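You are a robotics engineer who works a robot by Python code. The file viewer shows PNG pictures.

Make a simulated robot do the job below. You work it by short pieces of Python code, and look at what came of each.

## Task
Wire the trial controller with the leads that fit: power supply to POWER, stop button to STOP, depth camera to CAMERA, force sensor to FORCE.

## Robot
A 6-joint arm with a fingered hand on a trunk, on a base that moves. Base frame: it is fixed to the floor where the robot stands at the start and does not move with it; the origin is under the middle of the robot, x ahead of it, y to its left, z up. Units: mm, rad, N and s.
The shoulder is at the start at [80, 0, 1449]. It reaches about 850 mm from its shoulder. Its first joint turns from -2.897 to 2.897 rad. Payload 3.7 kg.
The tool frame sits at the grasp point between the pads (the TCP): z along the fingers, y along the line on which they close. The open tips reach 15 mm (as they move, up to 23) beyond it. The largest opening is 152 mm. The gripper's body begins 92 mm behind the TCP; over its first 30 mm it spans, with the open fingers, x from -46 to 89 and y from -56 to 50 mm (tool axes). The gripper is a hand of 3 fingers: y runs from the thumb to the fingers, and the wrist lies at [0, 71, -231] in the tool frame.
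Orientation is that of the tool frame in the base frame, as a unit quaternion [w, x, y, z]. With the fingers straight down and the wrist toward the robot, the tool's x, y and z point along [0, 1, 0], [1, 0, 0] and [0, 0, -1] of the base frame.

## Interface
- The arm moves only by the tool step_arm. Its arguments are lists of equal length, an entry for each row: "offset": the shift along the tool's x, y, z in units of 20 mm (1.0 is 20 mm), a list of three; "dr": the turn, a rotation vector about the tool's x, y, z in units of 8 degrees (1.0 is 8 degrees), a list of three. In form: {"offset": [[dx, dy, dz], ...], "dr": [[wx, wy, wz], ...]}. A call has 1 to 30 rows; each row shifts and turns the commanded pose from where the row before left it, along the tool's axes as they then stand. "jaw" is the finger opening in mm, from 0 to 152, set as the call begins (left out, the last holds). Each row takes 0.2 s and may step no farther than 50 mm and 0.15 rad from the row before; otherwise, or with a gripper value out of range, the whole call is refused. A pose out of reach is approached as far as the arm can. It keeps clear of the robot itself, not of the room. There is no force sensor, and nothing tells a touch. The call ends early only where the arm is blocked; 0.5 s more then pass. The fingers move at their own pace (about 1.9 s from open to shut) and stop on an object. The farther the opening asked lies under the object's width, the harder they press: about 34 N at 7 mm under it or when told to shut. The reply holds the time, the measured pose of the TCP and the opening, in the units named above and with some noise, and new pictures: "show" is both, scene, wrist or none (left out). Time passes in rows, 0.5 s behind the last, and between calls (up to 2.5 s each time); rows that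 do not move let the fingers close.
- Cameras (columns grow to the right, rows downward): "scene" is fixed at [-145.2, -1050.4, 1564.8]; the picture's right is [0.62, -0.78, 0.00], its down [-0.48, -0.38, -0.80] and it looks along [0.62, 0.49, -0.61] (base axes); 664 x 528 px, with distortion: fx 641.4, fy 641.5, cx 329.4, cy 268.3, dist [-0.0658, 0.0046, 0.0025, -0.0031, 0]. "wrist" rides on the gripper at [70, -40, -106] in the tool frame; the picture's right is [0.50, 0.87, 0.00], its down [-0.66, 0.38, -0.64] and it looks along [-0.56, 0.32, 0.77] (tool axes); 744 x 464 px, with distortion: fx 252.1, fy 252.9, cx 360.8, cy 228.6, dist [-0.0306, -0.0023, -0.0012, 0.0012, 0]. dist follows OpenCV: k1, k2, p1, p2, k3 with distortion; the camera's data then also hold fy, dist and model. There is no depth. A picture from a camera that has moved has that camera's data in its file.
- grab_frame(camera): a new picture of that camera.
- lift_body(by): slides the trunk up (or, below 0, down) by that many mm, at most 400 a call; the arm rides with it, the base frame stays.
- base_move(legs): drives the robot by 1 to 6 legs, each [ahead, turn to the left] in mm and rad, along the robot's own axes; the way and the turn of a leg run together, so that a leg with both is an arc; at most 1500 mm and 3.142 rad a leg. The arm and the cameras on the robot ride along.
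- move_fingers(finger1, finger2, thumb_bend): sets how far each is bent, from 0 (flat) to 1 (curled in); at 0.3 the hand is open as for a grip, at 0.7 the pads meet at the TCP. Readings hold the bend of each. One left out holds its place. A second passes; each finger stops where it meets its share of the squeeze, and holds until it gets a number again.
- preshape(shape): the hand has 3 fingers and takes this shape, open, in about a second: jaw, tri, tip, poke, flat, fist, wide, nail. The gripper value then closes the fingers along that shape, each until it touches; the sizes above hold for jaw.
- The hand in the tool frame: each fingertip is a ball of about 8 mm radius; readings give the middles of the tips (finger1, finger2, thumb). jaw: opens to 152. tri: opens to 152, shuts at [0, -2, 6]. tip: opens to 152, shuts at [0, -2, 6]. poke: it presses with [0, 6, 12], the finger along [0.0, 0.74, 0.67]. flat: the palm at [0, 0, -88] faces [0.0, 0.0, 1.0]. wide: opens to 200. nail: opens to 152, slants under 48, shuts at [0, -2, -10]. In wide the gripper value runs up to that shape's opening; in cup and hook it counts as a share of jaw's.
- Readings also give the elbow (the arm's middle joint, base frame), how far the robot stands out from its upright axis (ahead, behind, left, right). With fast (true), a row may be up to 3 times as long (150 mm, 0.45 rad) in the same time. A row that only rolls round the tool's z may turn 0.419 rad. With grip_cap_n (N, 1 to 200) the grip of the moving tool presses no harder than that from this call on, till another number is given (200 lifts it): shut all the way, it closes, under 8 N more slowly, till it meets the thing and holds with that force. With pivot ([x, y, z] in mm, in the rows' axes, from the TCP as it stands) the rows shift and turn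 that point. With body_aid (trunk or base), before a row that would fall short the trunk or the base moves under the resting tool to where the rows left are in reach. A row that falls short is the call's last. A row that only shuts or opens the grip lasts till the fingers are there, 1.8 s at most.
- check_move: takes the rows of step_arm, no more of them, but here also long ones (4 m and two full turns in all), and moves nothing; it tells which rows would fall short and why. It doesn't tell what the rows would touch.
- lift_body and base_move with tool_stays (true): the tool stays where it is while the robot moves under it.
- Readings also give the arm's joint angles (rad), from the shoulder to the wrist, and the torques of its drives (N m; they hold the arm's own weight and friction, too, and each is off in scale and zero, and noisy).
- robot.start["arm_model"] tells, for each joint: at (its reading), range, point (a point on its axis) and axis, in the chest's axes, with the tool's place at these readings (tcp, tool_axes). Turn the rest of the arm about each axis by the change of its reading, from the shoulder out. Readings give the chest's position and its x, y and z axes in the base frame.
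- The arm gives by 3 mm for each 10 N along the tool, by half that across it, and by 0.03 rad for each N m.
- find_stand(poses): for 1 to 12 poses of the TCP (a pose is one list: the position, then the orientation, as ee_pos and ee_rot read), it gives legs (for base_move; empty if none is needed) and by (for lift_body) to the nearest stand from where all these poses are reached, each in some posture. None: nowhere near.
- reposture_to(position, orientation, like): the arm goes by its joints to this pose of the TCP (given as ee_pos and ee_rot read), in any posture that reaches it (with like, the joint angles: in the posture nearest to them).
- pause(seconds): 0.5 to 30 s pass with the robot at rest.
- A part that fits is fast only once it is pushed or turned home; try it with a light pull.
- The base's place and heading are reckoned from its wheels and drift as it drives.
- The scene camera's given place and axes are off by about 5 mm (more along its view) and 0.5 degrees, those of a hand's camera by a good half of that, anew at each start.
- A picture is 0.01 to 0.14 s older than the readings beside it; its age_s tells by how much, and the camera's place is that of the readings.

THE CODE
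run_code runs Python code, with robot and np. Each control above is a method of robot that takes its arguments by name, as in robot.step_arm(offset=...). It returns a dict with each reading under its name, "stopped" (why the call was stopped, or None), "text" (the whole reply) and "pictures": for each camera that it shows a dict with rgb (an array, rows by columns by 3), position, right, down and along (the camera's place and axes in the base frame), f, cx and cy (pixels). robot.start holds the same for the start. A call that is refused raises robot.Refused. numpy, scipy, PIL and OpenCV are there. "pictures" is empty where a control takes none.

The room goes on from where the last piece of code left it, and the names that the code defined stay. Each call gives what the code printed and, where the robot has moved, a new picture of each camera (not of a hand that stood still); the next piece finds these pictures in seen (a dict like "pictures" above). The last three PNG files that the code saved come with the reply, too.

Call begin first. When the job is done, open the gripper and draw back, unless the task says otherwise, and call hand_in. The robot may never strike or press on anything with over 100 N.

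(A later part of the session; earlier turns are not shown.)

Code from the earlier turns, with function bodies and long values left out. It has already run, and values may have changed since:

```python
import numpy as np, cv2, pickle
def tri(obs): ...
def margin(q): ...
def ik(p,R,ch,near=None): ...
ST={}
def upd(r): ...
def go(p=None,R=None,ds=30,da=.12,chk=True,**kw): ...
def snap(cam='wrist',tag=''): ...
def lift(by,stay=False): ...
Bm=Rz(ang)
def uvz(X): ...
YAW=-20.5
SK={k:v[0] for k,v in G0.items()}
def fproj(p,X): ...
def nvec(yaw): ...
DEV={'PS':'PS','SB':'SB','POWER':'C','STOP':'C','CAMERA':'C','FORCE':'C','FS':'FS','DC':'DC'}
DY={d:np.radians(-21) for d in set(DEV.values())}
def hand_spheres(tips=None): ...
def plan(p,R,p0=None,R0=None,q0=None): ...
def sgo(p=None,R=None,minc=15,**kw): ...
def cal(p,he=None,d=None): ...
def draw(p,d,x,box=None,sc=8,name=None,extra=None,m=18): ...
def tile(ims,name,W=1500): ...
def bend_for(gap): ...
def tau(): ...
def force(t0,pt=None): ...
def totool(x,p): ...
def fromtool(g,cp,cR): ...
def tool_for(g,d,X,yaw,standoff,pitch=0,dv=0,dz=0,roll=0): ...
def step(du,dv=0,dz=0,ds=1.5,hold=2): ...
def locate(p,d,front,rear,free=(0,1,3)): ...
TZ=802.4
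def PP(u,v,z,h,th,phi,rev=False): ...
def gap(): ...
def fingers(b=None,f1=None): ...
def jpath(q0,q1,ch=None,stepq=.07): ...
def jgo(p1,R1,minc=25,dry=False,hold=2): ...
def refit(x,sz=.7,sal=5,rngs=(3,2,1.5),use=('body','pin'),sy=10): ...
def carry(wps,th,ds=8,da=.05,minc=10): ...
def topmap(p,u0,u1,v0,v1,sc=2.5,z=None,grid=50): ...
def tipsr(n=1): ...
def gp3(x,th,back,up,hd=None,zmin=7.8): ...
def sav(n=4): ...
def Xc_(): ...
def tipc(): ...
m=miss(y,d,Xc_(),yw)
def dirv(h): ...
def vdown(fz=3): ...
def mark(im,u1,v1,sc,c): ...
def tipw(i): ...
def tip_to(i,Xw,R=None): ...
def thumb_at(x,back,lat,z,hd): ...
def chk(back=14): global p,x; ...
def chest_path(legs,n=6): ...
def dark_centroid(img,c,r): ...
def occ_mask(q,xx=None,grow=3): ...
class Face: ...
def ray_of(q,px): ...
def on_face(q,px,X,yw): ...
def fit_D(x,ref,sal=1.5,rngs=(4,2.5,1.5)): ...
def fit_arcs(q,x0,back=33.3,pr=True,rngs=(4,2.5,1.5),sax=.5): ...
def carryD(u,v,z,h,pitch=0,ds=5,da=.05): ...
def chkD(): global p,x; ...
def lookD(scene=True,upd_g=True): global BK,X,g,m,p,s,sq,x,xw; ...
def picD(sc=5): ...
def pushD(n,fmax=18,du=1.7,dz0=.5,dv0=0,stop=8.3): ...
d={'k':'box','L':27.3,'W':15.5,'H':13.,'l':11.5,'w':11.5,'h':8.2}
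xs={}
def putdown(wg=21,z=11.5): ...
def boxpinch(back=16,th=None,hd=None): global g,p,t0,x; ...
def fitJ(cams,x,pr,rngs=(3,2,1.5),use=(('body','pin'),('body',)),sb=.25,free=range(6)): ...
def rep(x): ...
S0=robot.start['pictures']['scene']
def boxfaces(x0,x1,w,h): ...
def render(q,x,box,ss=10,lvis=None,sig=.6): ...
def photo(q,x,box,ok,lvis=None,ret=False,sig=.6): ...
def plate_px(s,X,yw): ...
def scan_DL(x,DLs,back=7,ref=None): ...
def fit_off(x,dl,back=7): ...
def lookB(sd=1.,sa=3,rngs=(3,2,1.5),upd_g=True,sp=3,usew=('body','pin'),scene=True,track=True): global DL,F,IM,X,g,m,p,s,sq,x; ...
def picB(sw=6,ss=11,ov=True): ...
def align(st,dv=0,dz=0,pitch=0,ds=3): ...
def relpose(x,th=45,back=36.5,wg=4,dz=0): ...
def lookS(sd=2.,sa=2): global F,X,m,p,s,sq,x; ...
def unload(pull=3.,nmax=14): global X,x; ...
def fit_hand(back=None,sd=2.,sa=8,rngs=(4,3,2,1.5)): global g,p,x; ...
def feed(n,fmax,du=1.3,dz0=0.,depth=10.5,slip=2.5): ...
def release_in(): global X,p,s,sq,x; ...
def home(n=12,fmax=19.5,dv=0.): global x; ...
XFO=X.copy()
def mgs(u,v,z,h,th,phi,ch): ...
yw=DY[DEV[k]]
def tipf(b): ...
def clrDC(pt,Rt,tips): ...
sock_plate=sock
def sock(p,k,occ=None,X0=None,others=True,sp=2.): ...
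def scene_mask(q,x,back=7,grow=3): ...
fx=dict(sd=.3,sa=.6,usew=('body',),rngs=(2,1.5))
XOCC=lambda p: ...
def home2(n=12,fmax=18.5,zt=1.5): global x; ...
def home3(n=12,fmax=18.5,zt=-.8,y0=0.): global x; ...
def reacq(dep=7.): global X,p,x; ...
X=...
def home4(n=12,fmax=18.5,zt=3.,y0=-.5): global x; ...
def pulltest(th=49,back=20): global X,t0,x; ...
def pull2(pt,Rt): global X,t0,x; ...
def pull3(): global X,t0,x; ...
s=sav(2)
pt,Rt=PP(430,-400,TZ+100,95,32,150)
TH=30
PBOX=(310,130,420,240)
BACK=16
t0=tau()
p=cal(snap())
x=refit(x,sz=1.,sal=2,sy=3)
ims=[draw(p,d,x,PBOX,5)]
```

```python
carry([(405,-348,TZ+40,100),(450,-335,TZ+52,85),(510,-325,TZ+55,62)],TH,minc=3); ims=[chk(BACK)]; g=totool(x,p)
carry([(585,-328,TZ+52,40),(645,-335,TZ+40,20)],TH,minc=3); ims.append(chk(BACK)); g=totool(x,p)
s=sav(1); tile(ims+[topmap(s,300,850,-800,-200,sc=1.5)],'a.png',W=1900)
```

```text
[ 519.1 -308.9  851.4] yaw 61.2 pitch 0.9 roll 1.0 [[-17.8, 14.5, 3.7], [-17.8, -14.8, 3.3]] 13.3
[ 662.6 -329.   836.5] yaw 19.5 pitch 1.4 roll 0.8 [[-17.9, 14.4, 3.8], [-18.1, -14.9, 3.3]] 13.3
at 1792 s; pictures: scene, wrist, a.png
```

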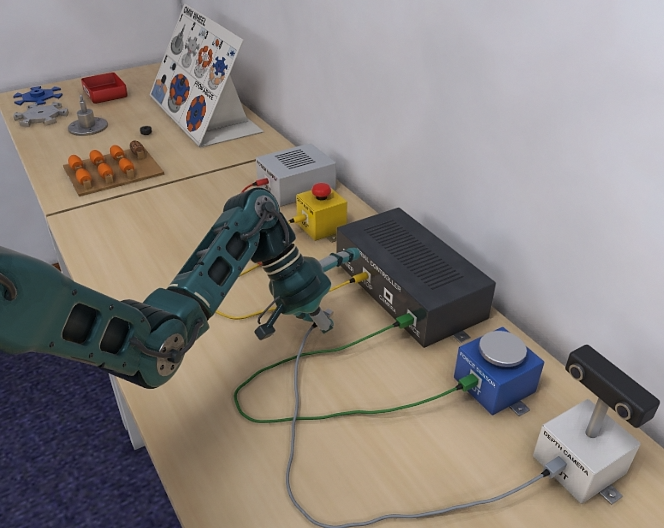

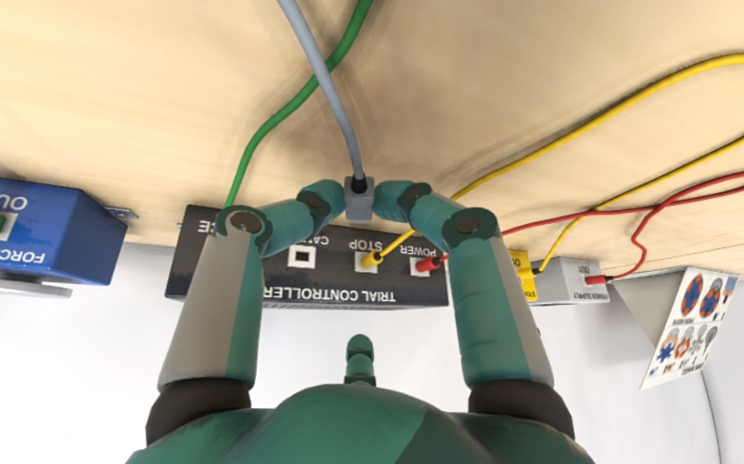

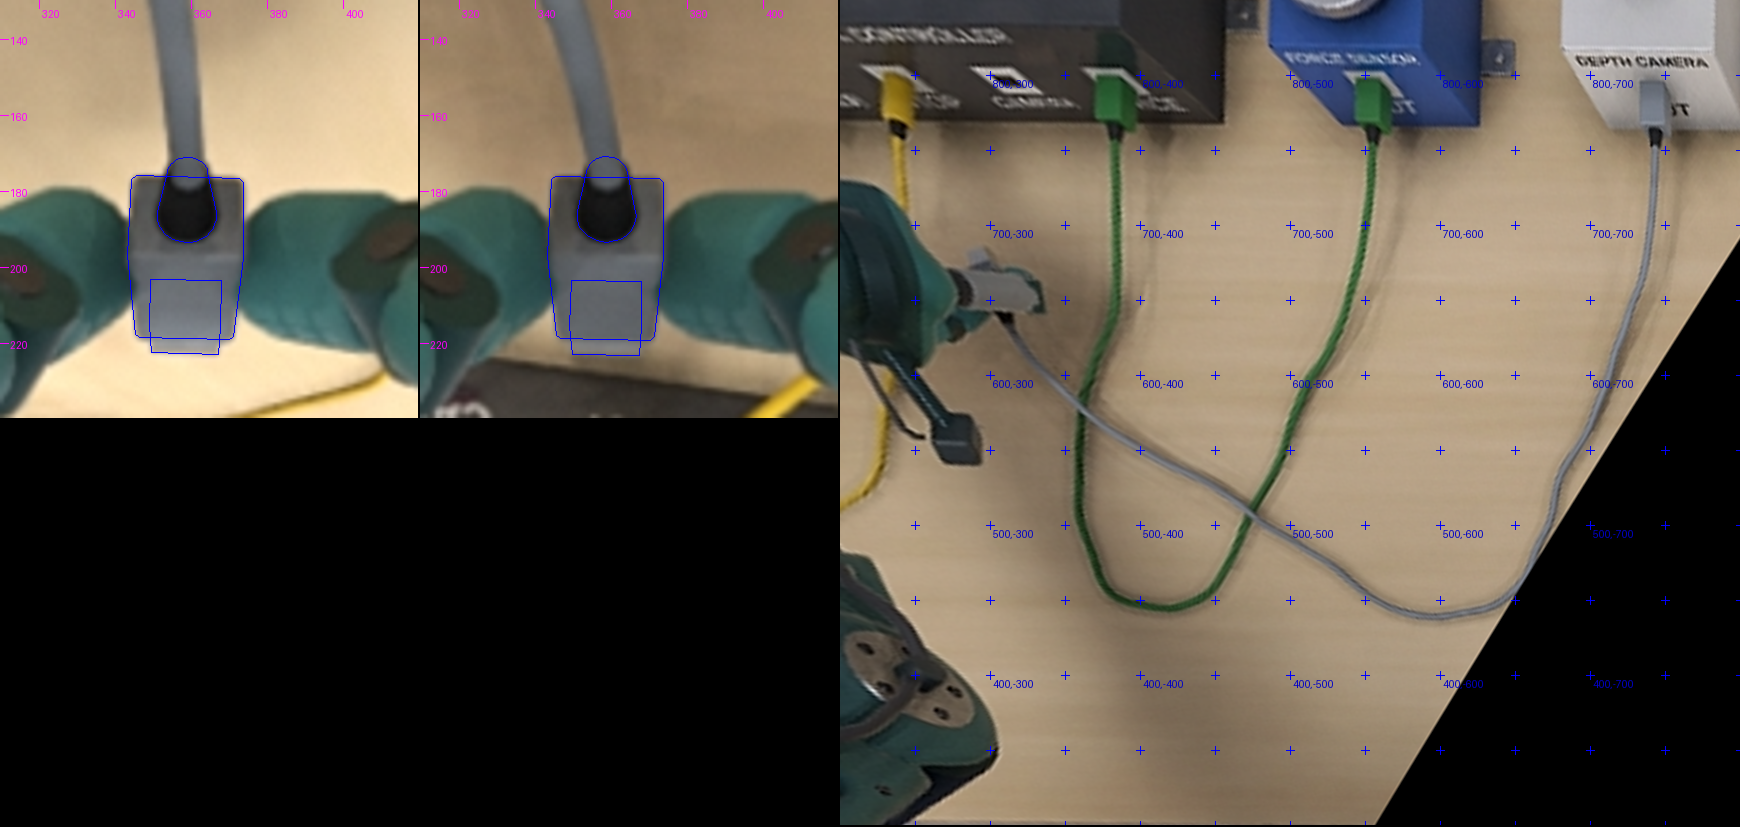

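```python
carry([(650,-342,TZ+24,16)],TH,minc=3); ims=[chk(BACK)]
putdown(22,12.); p=cal(snap()); x[2]=TZ+6.5; x[4:]=0; ims.append(draw(p,d,x,(290,70,440,220),4)); tile(ims,'a.png')
```

```text
[ 668.2 -337.3  820.4] yaw 15.1 pitch 1.3 roll 0.2 [[-18.1, 14.4, 4.1], [-18.1, -14.9, 3.2]] 13.3
open 25.1
at 1799 s; pictures: scene, wrist, a.png
```

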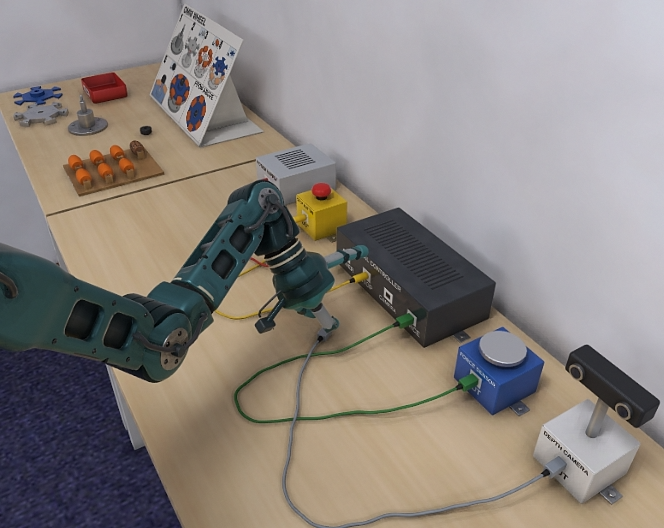

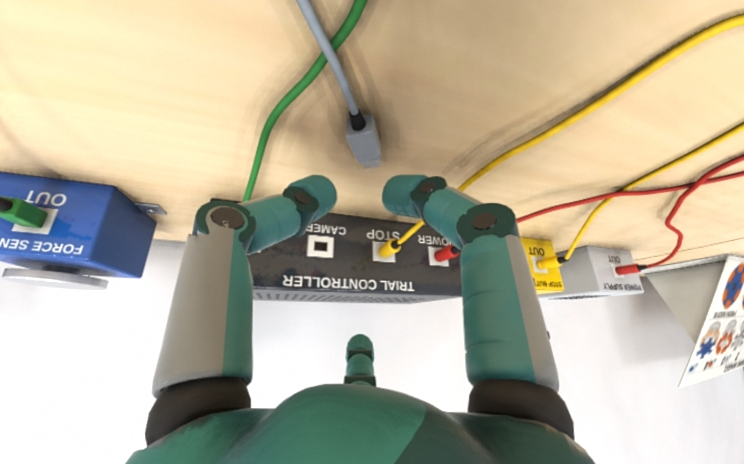

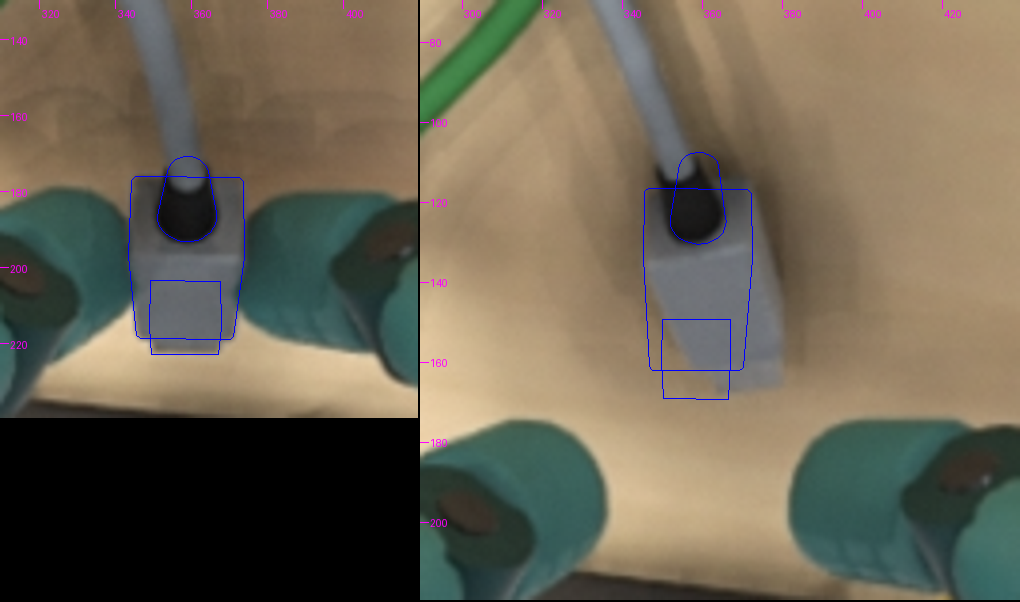

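```python
x=locate(p,d,(368,154),(360,126)); xs['y2']=x.copy()
k='CAMERA'; yw=DY[DEV[k]]; X,n=sock(p,k,None,X0=SK[k]+(XFO-SK['FORCE']),others=False,sp=6); print(uvz(X),n); XCA=X.copy()
pC1=(p,fproj(p,X)[0])
sgo(*PP(600,-365,TZ+90,22,30,150),ds=15,minc=10); sgo(*PP(560,-390,TZ+115,25,30,150),ds=15,minc=10)
upd(robot.move_fingers(finger1=.3,finger2=.3,thumb_bend=.3))
pt,Rt=PP(590,-375,TZ+105,20,42,30); print([round(margin(q),2) for q in ik(pt,Rt,ST['ch'])])
jgo(pt,Rt); PHI=30; fingers(bend_for(25),0); TH=45
pt,Rt=gp3(x,TH,18,40); print(plan(pt,Rt))
```

```text
fit n [[63, 19]] med res 0.18 px
[ 664.6 -331.3  807.4] yaw 30.1 pitch 0.0 roll 0.0
[ 780.3 -347.2  840.6] [[23, 19, 23, 19]]
Traceback (most recent call last):
  File "code322", line 4, in <module>
    sgo(*PP(600,-365,TZ+90,22,30,150),ds=15,minc=10); sgo(*PP(560,-390,TZ+115,25,30,150),ds=15,minc=10)
    ~~~^^^^^^^^^^^^^^^^^^^^^^^^^^^^^^^^^^^^^^^^^^^^^
RuntimeError: unsafe (np.float64(7.109573657260171e-05), np.float64(43.482418062086026), array([-0.583,  0.407,  0.   ,  1.716, -0.675, -2.007, -1.05 ]))
at 1799 s; pictures: none, as the robot has not moved
```

```python
lift(60); print(uvz(ST['ch'][0]),ST['q'].round(2))
upd(robot.move_fingers(finger1=.3,finger2=.3,thumb_bend=.3))
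pt,Rt=PP(600,-372,TZ+105,20,42,30); print([round(margin(q),2) for q in ik(pt,Rt,ST['ch'])])
jgo(pt,Rt,dry=True)
```

```text
[  73.4 -546.  1373. ] [-0.58  0.55  0.    1.3  -0.62 -1.85 -0.79]
[np.float64(0.33)]
jgo [-0.59  0.55  0.    1.29 -0.63 -1.85 -0.79] [-0.26  0.2   0.    1.76  0.63 -1.68  0.86] up 0 clear 38
at 1802 s; pictures: scene, wrist
```

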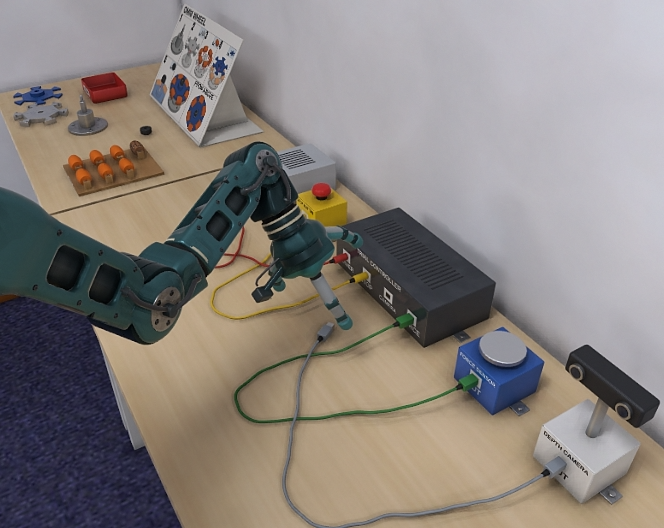

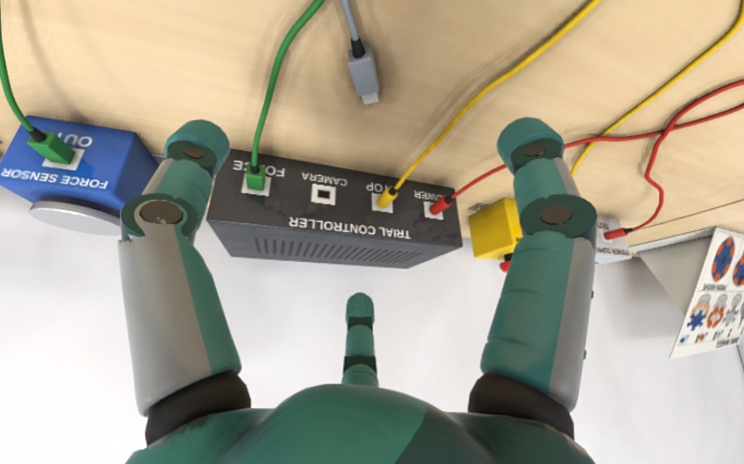

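```python
q0=ik(ST['cp'],ST['cR'],ST['ch'],ST['q'])[0]; q1=[q for q in ik(pt,Rt,ST['ch'],q0) if q[5]<0][0]; C,rad=hand_spheres(); lo=999
for a,b,q in jpath(q0,q1,stepq=.06):
    U=(a+C@b.T)@Bm; lo=min(lo,np.min(U[:,2]-rad-TZ-np.interp(U[:,0],[620,740],[10,48])))
print(lo); assert lo>12
jgo(pt,Rt); PHI=30; fingers(bend_for(25),0); TH=45
for dz in (0,-40,-80): 
    ch=(ST['ch'][0]+[0,0,dz],ST['ch'][1]); print(dz,mgs(650,-340,810,30,45,30,ch),mgs(700,-347,840,-1,45,30,ch),mgs(765,-347,840,-1,45,30,ch))
pt,Rt=gp3(x,TH,18,40); print(plan(pt,Rt))
```

```text
28.26688141232046
jgo [-0.59  0.55  0.    1.29 -0.63 -1.85 -0.79] [-0.26  0.2   0.    1.76  0.63 -1.68  0.86] up 0 clear 38
0 0.65 0.96 0.55
-40 0.52 0.82 0.85
-80 0.4 0.69 0.82
(np.float64(0.34340920316114354), np.float64(34.72338475493814), array([-0.253,  0.363,  0.   ,  1.263,  0.679, -1.48 ,  0.488]))
at 1809 s; pictures: scene, wrist
```

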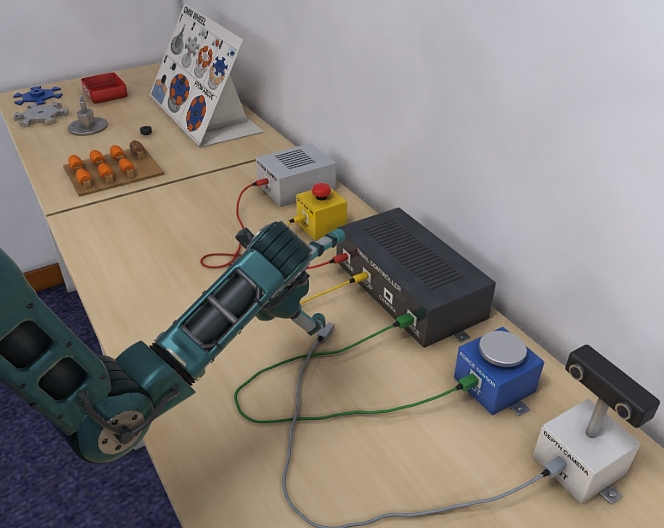

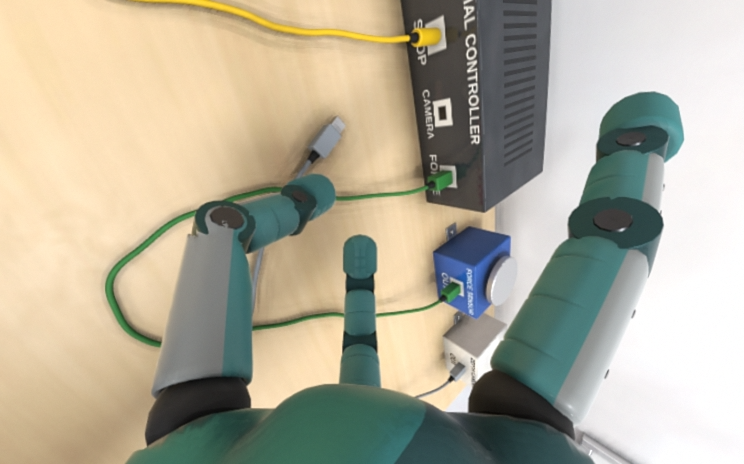

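```python
lift(-40); PBOX=(280,150,420,280)
sgo(pt,Rt,ds=12,minc=10); sgo(*gp3(x,TH,18,18),ds=6,minc=5,hold=2)
p=cal(snap()); x=refit(x,rngs=(6,4,2,1.5)); t0=tau()
tile([draw(p,d,x,box=PBOX,sc=6)],'a.png')
```

```text
[ 664.6 -332.8  807.4] yaw 31.3 pitch 0.0 roll 0.0 [38, 23] tips [[-20.2, -19.4, 14.8], [-19.7, 22.4, 15.6]]
at 1814 s; pictures: scene, wrist, a.png
```

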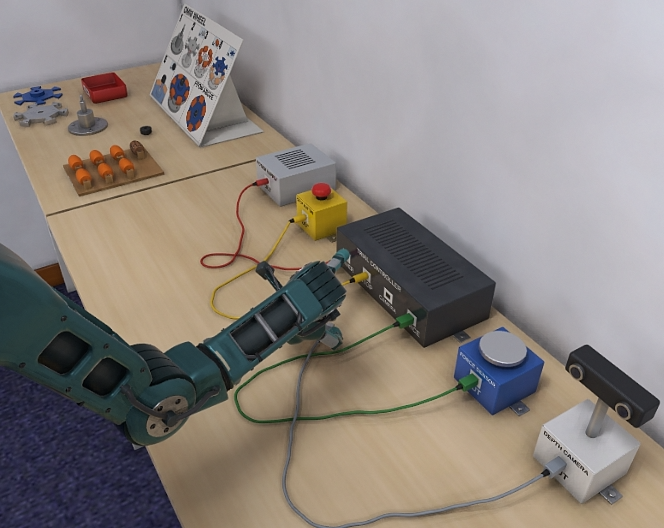

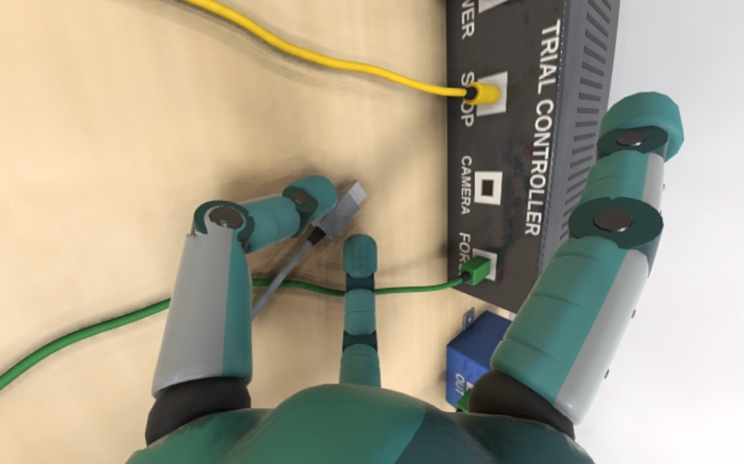

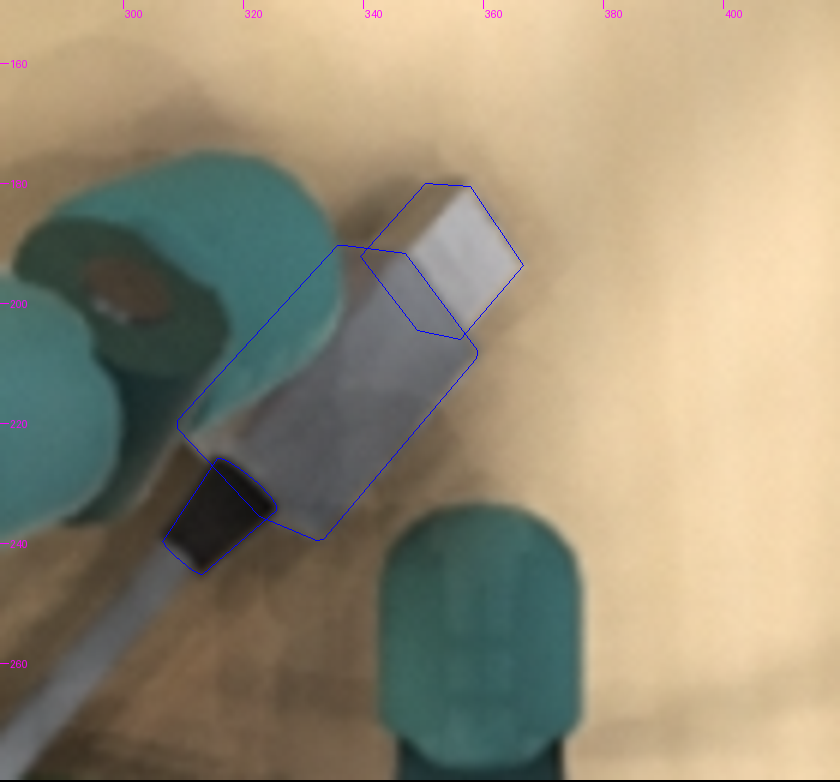

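```python
ims=[boxpinch(17,TH)]; print(tipsr()); BACK=17
if 10.5<gap()<14.5:
    go(ST['cp']+[0,0,10],ds=2,hold=2); ims.append(fit_hand(sa=4))
tile(ims,'a.png')
```

```text
[ 664.3 -332.7  807.5] yaw 31.6 pitch 0.0 roll 0.0 [38, 25] tips [[-18.3, -19.4, 8.2], [-18.1, 20.0, 8.7]]
6 [-2.3 -1.6  2.6]
4 [-1.4 -0.8  2.2]
[-0.8 -0.   0.3]
12.5 [-2.3 -1.8  4.7]
[ 667.  -335.5  807.6] yaw 29.4 pitch 0.0 roll 0.0 [11, 11] tips [[-16.4, -13.9, 1.6], [-15.5, 14.5, 3.3]]
([(115.8, -0.6, -13.1), (19.6, -0.2, 8.3), (13.2, -0.4, 8.5)], [0.0, 0.64, 0.7])
[ 669.5 -333.8  817.5] yaw 29.0 pitch -0.6 roll 5.5 tip roll 3.5 [[-19.4, -14.1, 2.8], [-18.6, 14.3, 1.8]] 12.5 [[16, 27]] res 0.09
at 1823 s; pictures: scene, wrist, a.png
```

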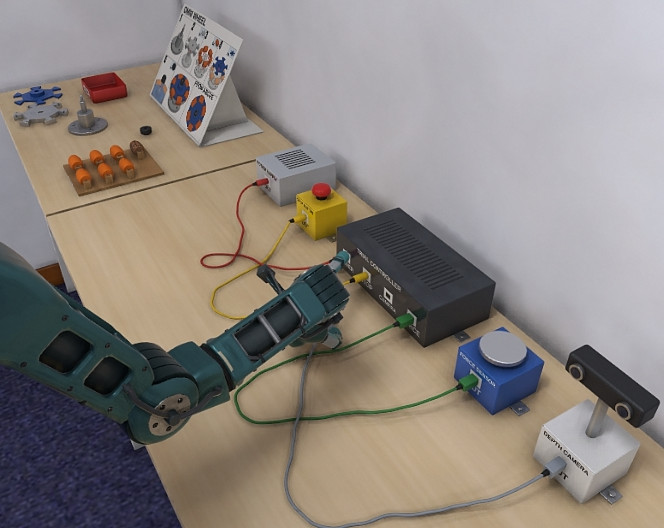

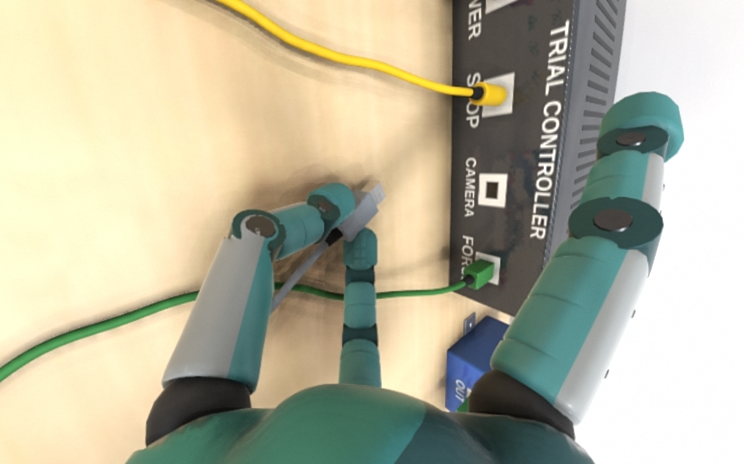

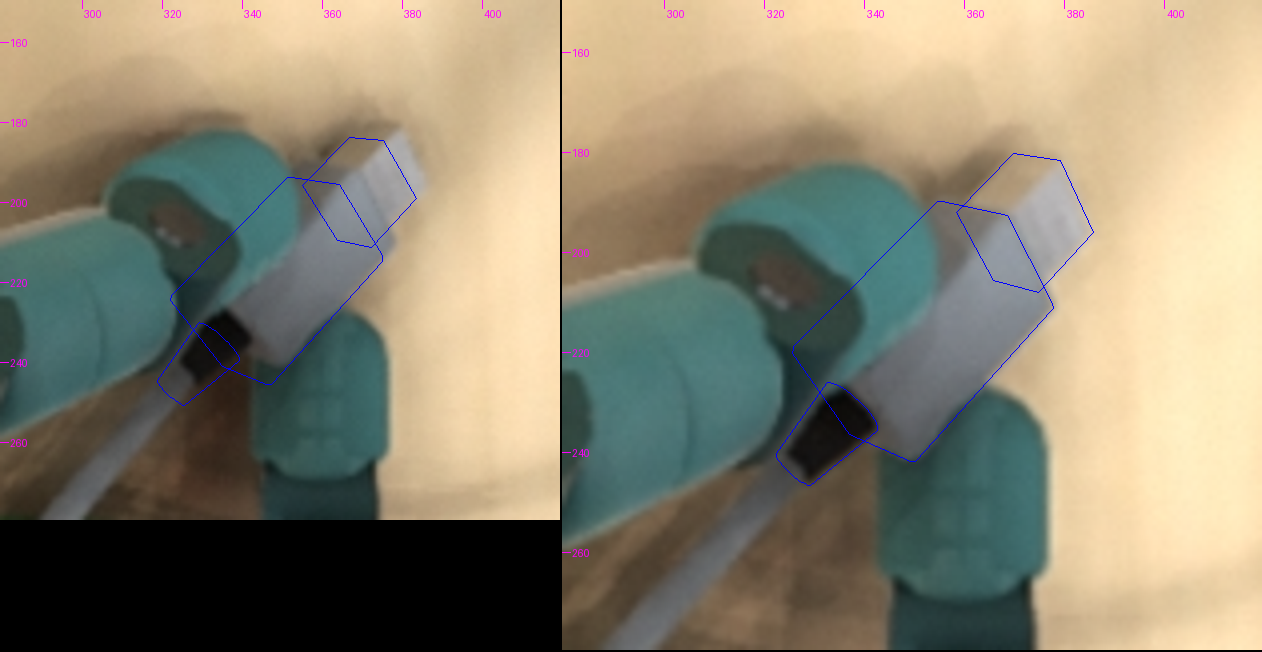

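```python
XOCC=lambda p: fromtool(g,p['cp'],p['cR'])
X,n=sock(p,k,None,X0=XCA,others=False,sp=6); print(uvz(X),n, uvz(tri([pC1,(p,fproj(p,X)[0])])[0]))
HP=dark_centroid(S0['rgb'],(388.5,296),4.5); r=plate_px(S0,X,yw); print(HP,r); HP=r[0]
sock_plate0=sock_plate
def sock(p,k,occ=None,X0=None,others=False,sp=2.): return sock_plate0(p,k,occ,X0,False,sp)
DL=2.
carry([(675,-345,TZ+36,10)],TH,minc=8); fit_hand(sa=3)
pt,Rt=tool_for(g,d,Xc_(),yw,35); print(plan(pt,Rt))
sgo(pt,Rt,ds=5,da=.04,minc=8,hold=3); t0=tau()
lookB(sd=1.5,sa=4,rngs=(4,3,2,1.5),sp=5,scene=False); s=sav(3); print(scan_DL(x,np.arange(-4,10,1.)).round(2)); lookB(); tile(picB()+[IM],'a.png')
```

```text
[ 781.1 -347.1  840.9] [[23, 19, 23, 19]] [ 781.8 -347.2  840.3]
[386.892 295.628] (array([387.624, 295.23 ]), np.float64(-0.11634447695620338), array([23, 19, 23, 19]))
[ 696.3 -345.1  833. ] yaw 7.1 pitch -0.6 roll 4.7 tip roll 3.5 [[-19.5, -14.3, 2.4], [-18.9, 14.1, 1.9]] 12.5 [[22, 35]] res 0.13
(np.float64(0.7390129023872452), np.float64(30.03387070348697), array([-0.401,  0.477,  0.   ,  1.231,  0.393, -1.214,  1.081]))
miss [-35.38  -0.34   0.14] ypr -0.9 0.3 2.1 F [0. 0. 0.] gap 12.5  X [ 781.2 -347.5  840.9] [23, 19, 23, 19] [[23, 30]] [[-19.3, -14.3, 2.9], [-19.2, 14.1, 1.2]]
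[0.41 0.38 0.33 0.27 0.19 0.16 0.2  0.28 0.37 0.46 0.52 0.57 0.6  0.62]
miss [-35.97   0.09   0.72] ypr -0.9 0.3 2.7 F [0. 0. 0.] gap 12.5 DL 1.1 cross -0.10 rms 0.25 X [ 781.2 -347.5  840.9] [23, 19, 23, 19] [[24, 31]] [[-19.3, -14.3, 3.0], [-19.1, 14.1, 1.1]]
at 1828 s; pictures: scene, wrist, a.png
```

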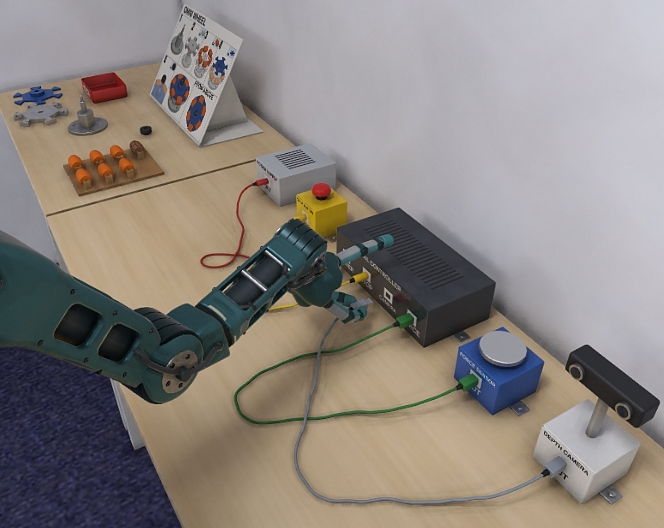

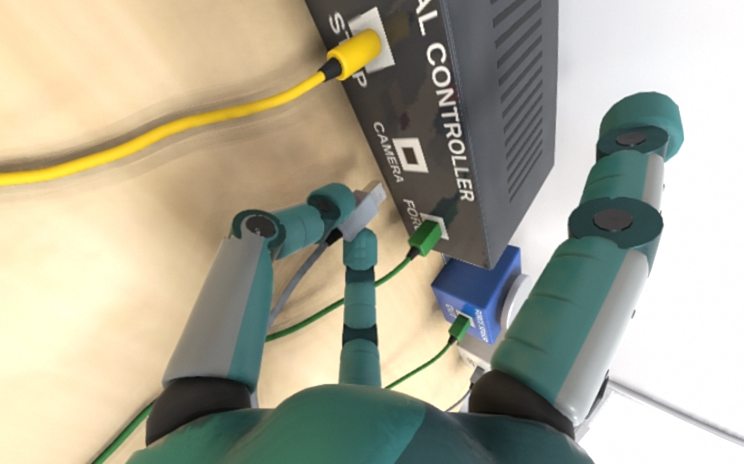

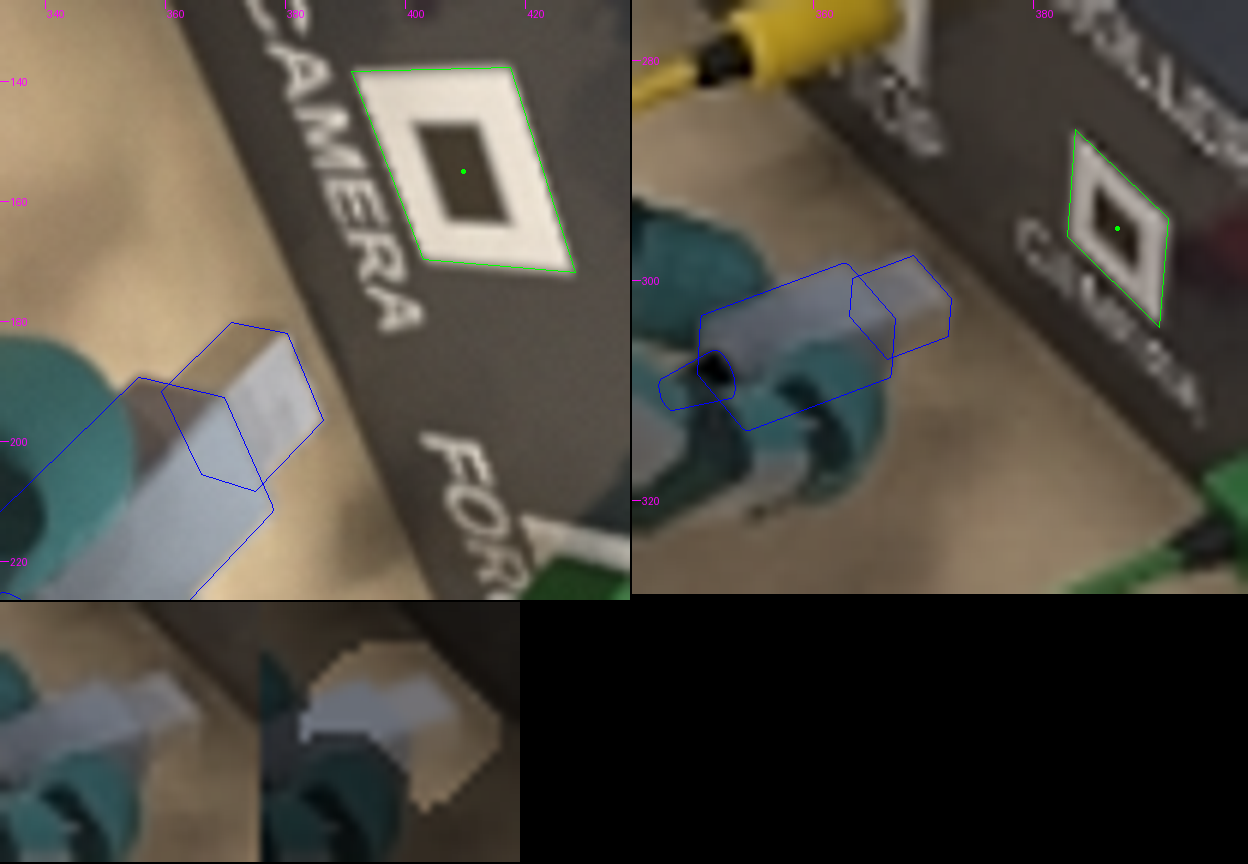

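```python
LW['body']=.2
align(14); lookB(**fx); ims=picB(5,9)
if abs(m[1])<2 and abs(m[2])<2: align(5.5); lookB(**fx); ims+=picB(5,9)
if abs(m[1])<1.5 and abs(m[2])<1.5: align(2); lookB(**fx); ims+=picB(5,9)+picB(5,9,False)
tile(ims,'a.png',W=1100)
```

```text
miss [-14.34   0.19   0.31] ypr -0.0 0.0 -0.0 F [ 1.9  0.9 -2.9] gap 12.5 DL 1.3 cross -0.30 rms 0.42 X [ 781.6 -347.9  840.5] [23, 19, 17, 19] [[24]] [[-19.3, -14.3, 2.9], [-19.2, 14.1, 1.0]]
miss [-5.99 -0.45 -0.57] ypr 0.0 0.0 0.0 F [ 1.8  0.8 -2.8] gap 12.5 DL 1.5 cross -0.11 rms 0.38 X [ 782.2 -347.6  841. ] [23, 11, 9, 19] [[23]] [[-19.3, -14.3, 2.8], [-19.2, 14.1, 1.0]]
miss [-2.21  0.72  0.19] ypr -0.0 0.0 -0.0 F [ 2.5  1.2 -3.8] gap 12.5 DL 0.8 cross -0.03 rms 0.36 X [ 782.  -348.   841.3] [23, 10, 7, 19] [[19]] [[-19.3, -14.2, 2.8], [-19.2, 14.2, 0.9]]
at 1834 s; pictures: scene, wrist
```

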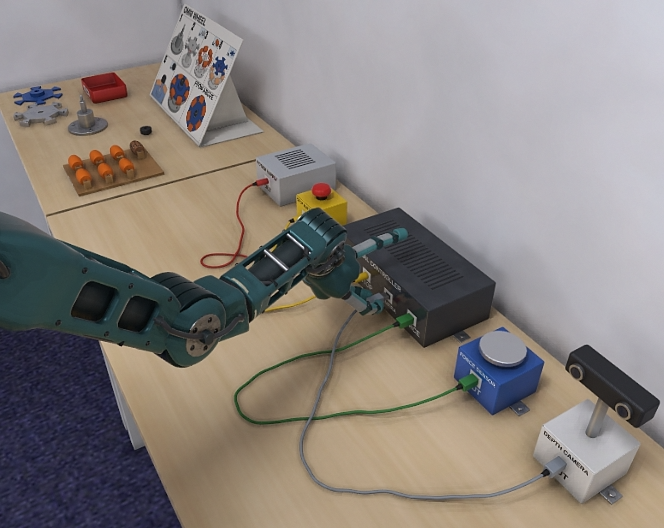

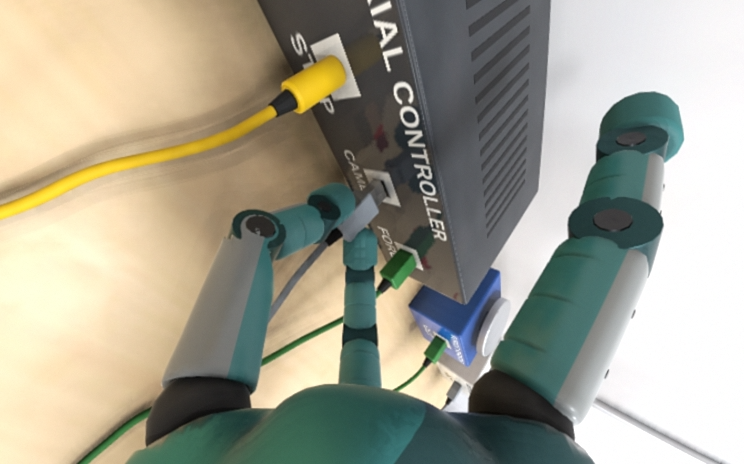

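```python
ims0=picB(5,9)+picB(5,9,False); t0=tau(); F=force(t0)
ims=feed(8,5.5,depth=6.3,slip=1.5); tile(ims0[:2]+ims[-8:],'a.png')
```

```text
miss [-1.08  0.11  1.02] ypr 0.0 0.1 0.0 F [-0.4 -0.4  0.4] gap 12.5 DL 0.6 cross 0.08 rms 0.33 X [ 782.1 -347.6  840.6] [23, 8, 8, 19] [[20]] [[-19.4, -14.2, 2.8], [-19.2, 14.2, 0.9]]
miss [0.22 0.3  0.1 ] ypr -0.0 0.1 0.1 F [-1.9 -0.8  1.4] gap 12.4 DL 1.3 cross 0.17 rms 0.34 X [ 782.3 -348.4  840.7] [23, 9, 7, 19] [[20]] [[-19.2, -14.2, 2.7], [-18.2, 14.2, 1.2]]
miss [1.06 0.04 0.1 ] ypr -0.1 0.2 0.1 F [-1.8 -0.4 -0. ] gap 12.4 DL 1.6 cross 0.12 rms 0.32 X [ 782.8 -348.6  840.5] [23, 9, 7, 19] [[22]] [[-19.1, -14.1, 2.7], [-18.1, 14.3, 1.1]]
miss [1.71 0.01 0.18] ypr -0.0 0.1 0.2 F [-3.1 -0.6  0.3] gap 12.4 DL 1.5 cross 0.15 rms 0.33 X [ 783.2 -348.6  840.4] [9, 9, 7, 19] [[21]] [[-18.9, -14.0, 2.7], [-17.9, 14.3, 1.1]]
miss [ 1.98 -0.12 -0.04] ypr 0.0 0.1 0.2 F [-3.4 -0.2  0.4] gap 12.4 DL 1.1 cross 0.09 rms 0.35 X [ 783.9 -348.4  840.9] [9, 9, 7, 19] [[22]] [[-18.9, -14.0, 2.7], [-17.8, 14.4, 1.1]]
miss [ 4.13 -0.11  0.16] ypr 0.2 0.0 0.3 F [-4.  -0.8  1.5] gap 12.4 DL 0.9 cross 0.13 rms 0.34 X [ 783.  -348.   840.8] [8, 8, 8, 11] [[22]] [[-18.9, -14.1, 2.7], [-17.8, 14.2, 1.1]]
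miss [ 4.69 -0.27 -0.13] ypr 0.2 -0.0 0.3 F [-4.3 -0.   1.3] gap 12.4 DL 0.5 cross 0.16 rms 0.34 X [ 783.7 -347.9  841.1] [8, 9, 8, 11] [[23]] [[-18.9, -14.1, 2.8], [-17.7, 14.2, 1.1]]
miss [ 5.64 -0.5  -0.2 ] ypr 0.3 -0.1 0.3 F [-4.9  0.1  0.5] gap 12.4 DL 0.1 cross 0.16 rms 0.31 X [ 783.7 -347.8  841. ] [8, 8, 8, 11] [[22]] [[-18.6, -14.0, 2.8], [-17.4, 14.3, 1.1]]
at 1841 s; pictures: scene, wrist, a.png
```

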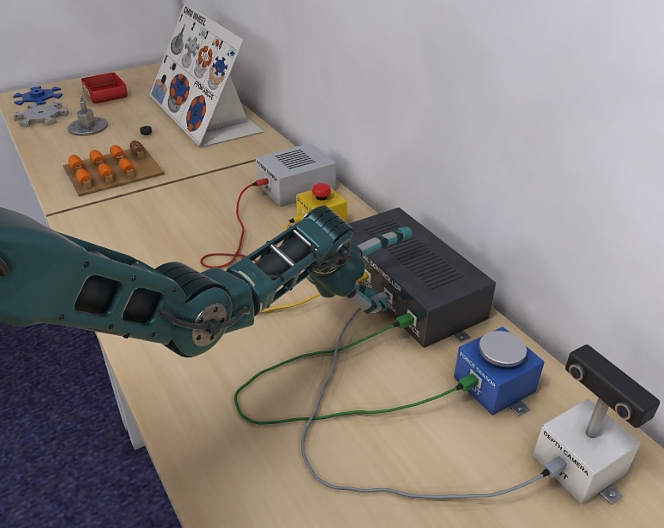

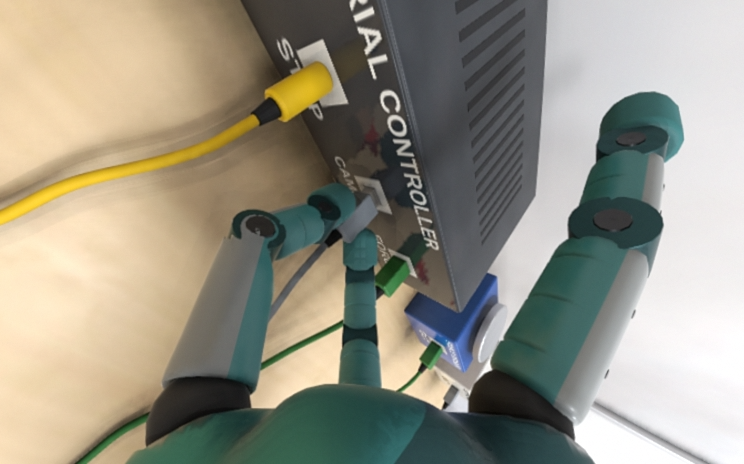

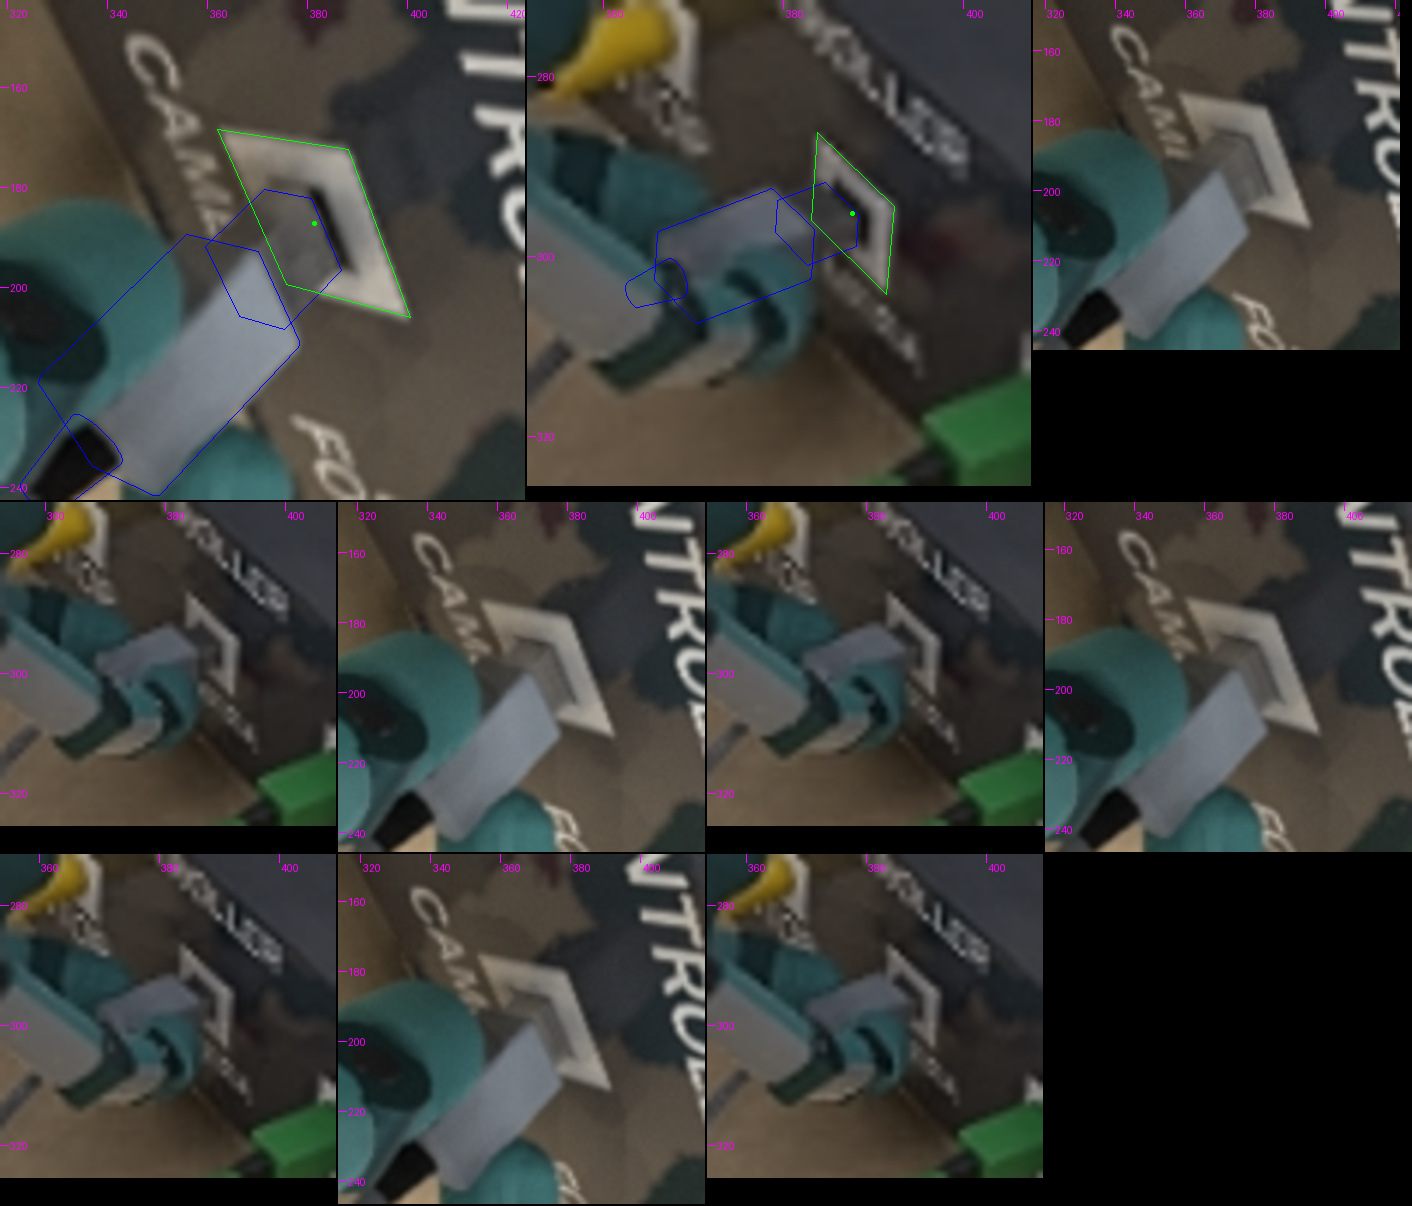

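```python
import inspect
lookS()
ims=picB(3.5,6,True)
print(uvz(X), tipsr())
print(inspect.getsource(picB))
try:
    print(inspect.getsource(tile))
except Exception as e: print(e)
```

```text
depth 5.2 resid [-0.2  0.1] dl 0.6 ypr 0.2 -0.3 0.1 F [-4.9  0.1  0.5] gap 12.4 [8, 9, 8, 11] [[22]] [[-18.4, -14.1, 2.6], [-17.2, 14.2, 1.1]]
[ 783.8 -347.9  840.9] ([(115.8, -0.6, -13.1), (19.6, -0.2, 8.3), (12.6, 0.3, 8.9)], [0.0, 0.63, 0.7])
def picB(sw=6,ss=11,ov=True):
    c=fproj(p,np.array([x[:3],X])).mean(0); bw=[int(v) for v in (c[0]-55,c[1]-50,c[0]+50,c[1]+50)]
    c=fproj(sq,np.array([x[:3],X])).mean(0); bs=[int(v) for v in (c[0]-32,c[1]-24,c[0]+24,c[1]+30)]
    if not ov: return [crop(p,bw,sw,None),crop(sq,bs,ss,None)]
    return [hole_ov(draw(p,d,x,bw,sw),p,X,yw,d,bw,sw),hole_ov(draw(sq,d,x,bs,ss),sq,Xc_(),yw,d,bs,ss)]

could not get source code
at 1841 s; pictures: none, as the robot has not moved
```

```python
ims=feed(2,6.3)
tile(ims+picB(3.5,6,True))
```

```text
miss [ 6.04 -0.71 -0.74] ypr 0.1 -0.1 0.3 F [-7.2 -0.7  1.8] gap 12.4 DL -0.4 cross 0.08 rms 0.31 X [ 784.1 -347.9  841.6] [8, 8, 7, 10] [[20]] [[-18.0, -13.8, 2.8], [-16.9, 14.6, 1.1]]
Traceback (most recent call last):
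  File "code332", line 2, in <module>
    tile(ims+picB(3.5,6,True))
    ~~~~^^^^^^^^^^^^^^^^^^^^^^
TypeError: tile() missing 1 required positional argument: 'name'
at 1842 s; pictures: scene, wrist
```

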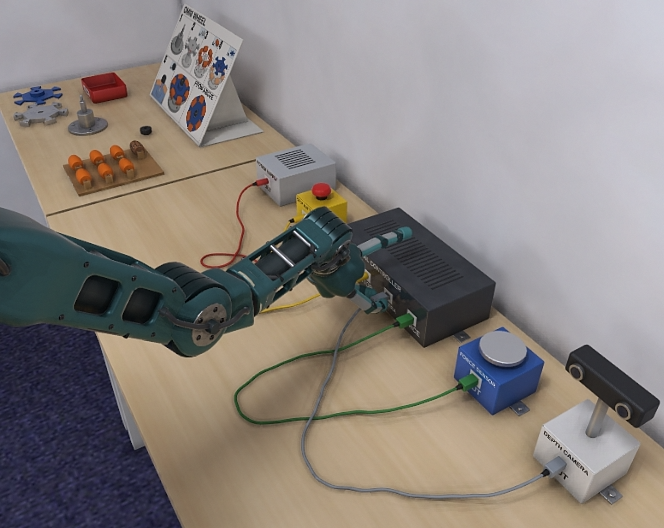

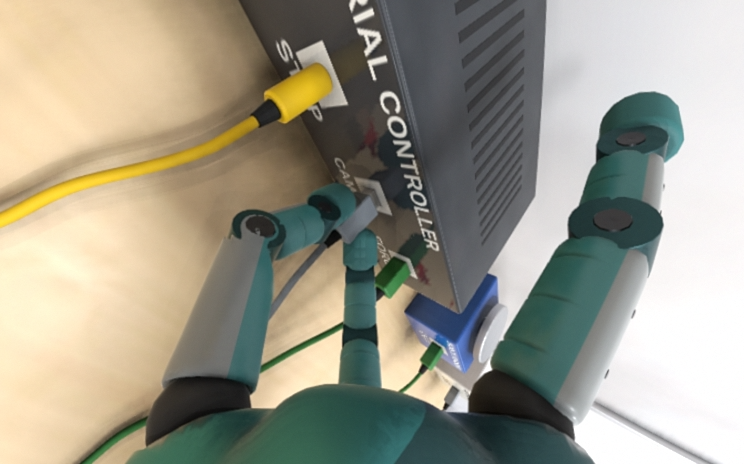

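```python
for i in range(6):
    step(-1.3,0,-.1,ds=1); X=X-nvec(yw)*1.0; x[:3]-=nvec(yw)*1.0
    F=force(t0); print(F)
    if F[0]>-1.8: break
lookS()
fingers(bend_for(24)); go(hold=1,grip_cap_n=200); reacq(6)
print(uvz(X))
tile(picB(5,8,True)+picB(5,8,False),'a.png')
```

```text
[-4.8 -0.2  0.6]
[-2.3  0.8 -0.8]
[-1.8 -0.1  1.2]
[ 0.3 -0.1  1.8]
depth 5.1 resid [-0.2  0.2] dl -0.3 ypr 0.2 -0.2 0.1 F [ 0.3 -0.1  1.8] gap 12.4 [8, 9, 8, 11] [[21]] [[-18.9, -14.5, 2.3], [-17.8, 13.8, 0.8]]
depth 5.2 resid [-0.  0.] dl 0.9 ypr -0.2 0.0 0.0 F [-0.  -0.4  0.4] gap 24.6 [8, 9, 8, 11] [[54]] [[-22.4, -19.1, 2.4], [-25.6, 20.9, -3.7]]
[ 781.2 -346.9  841.5]
at 1847 s; pictures: scene, wrist, a.png
```

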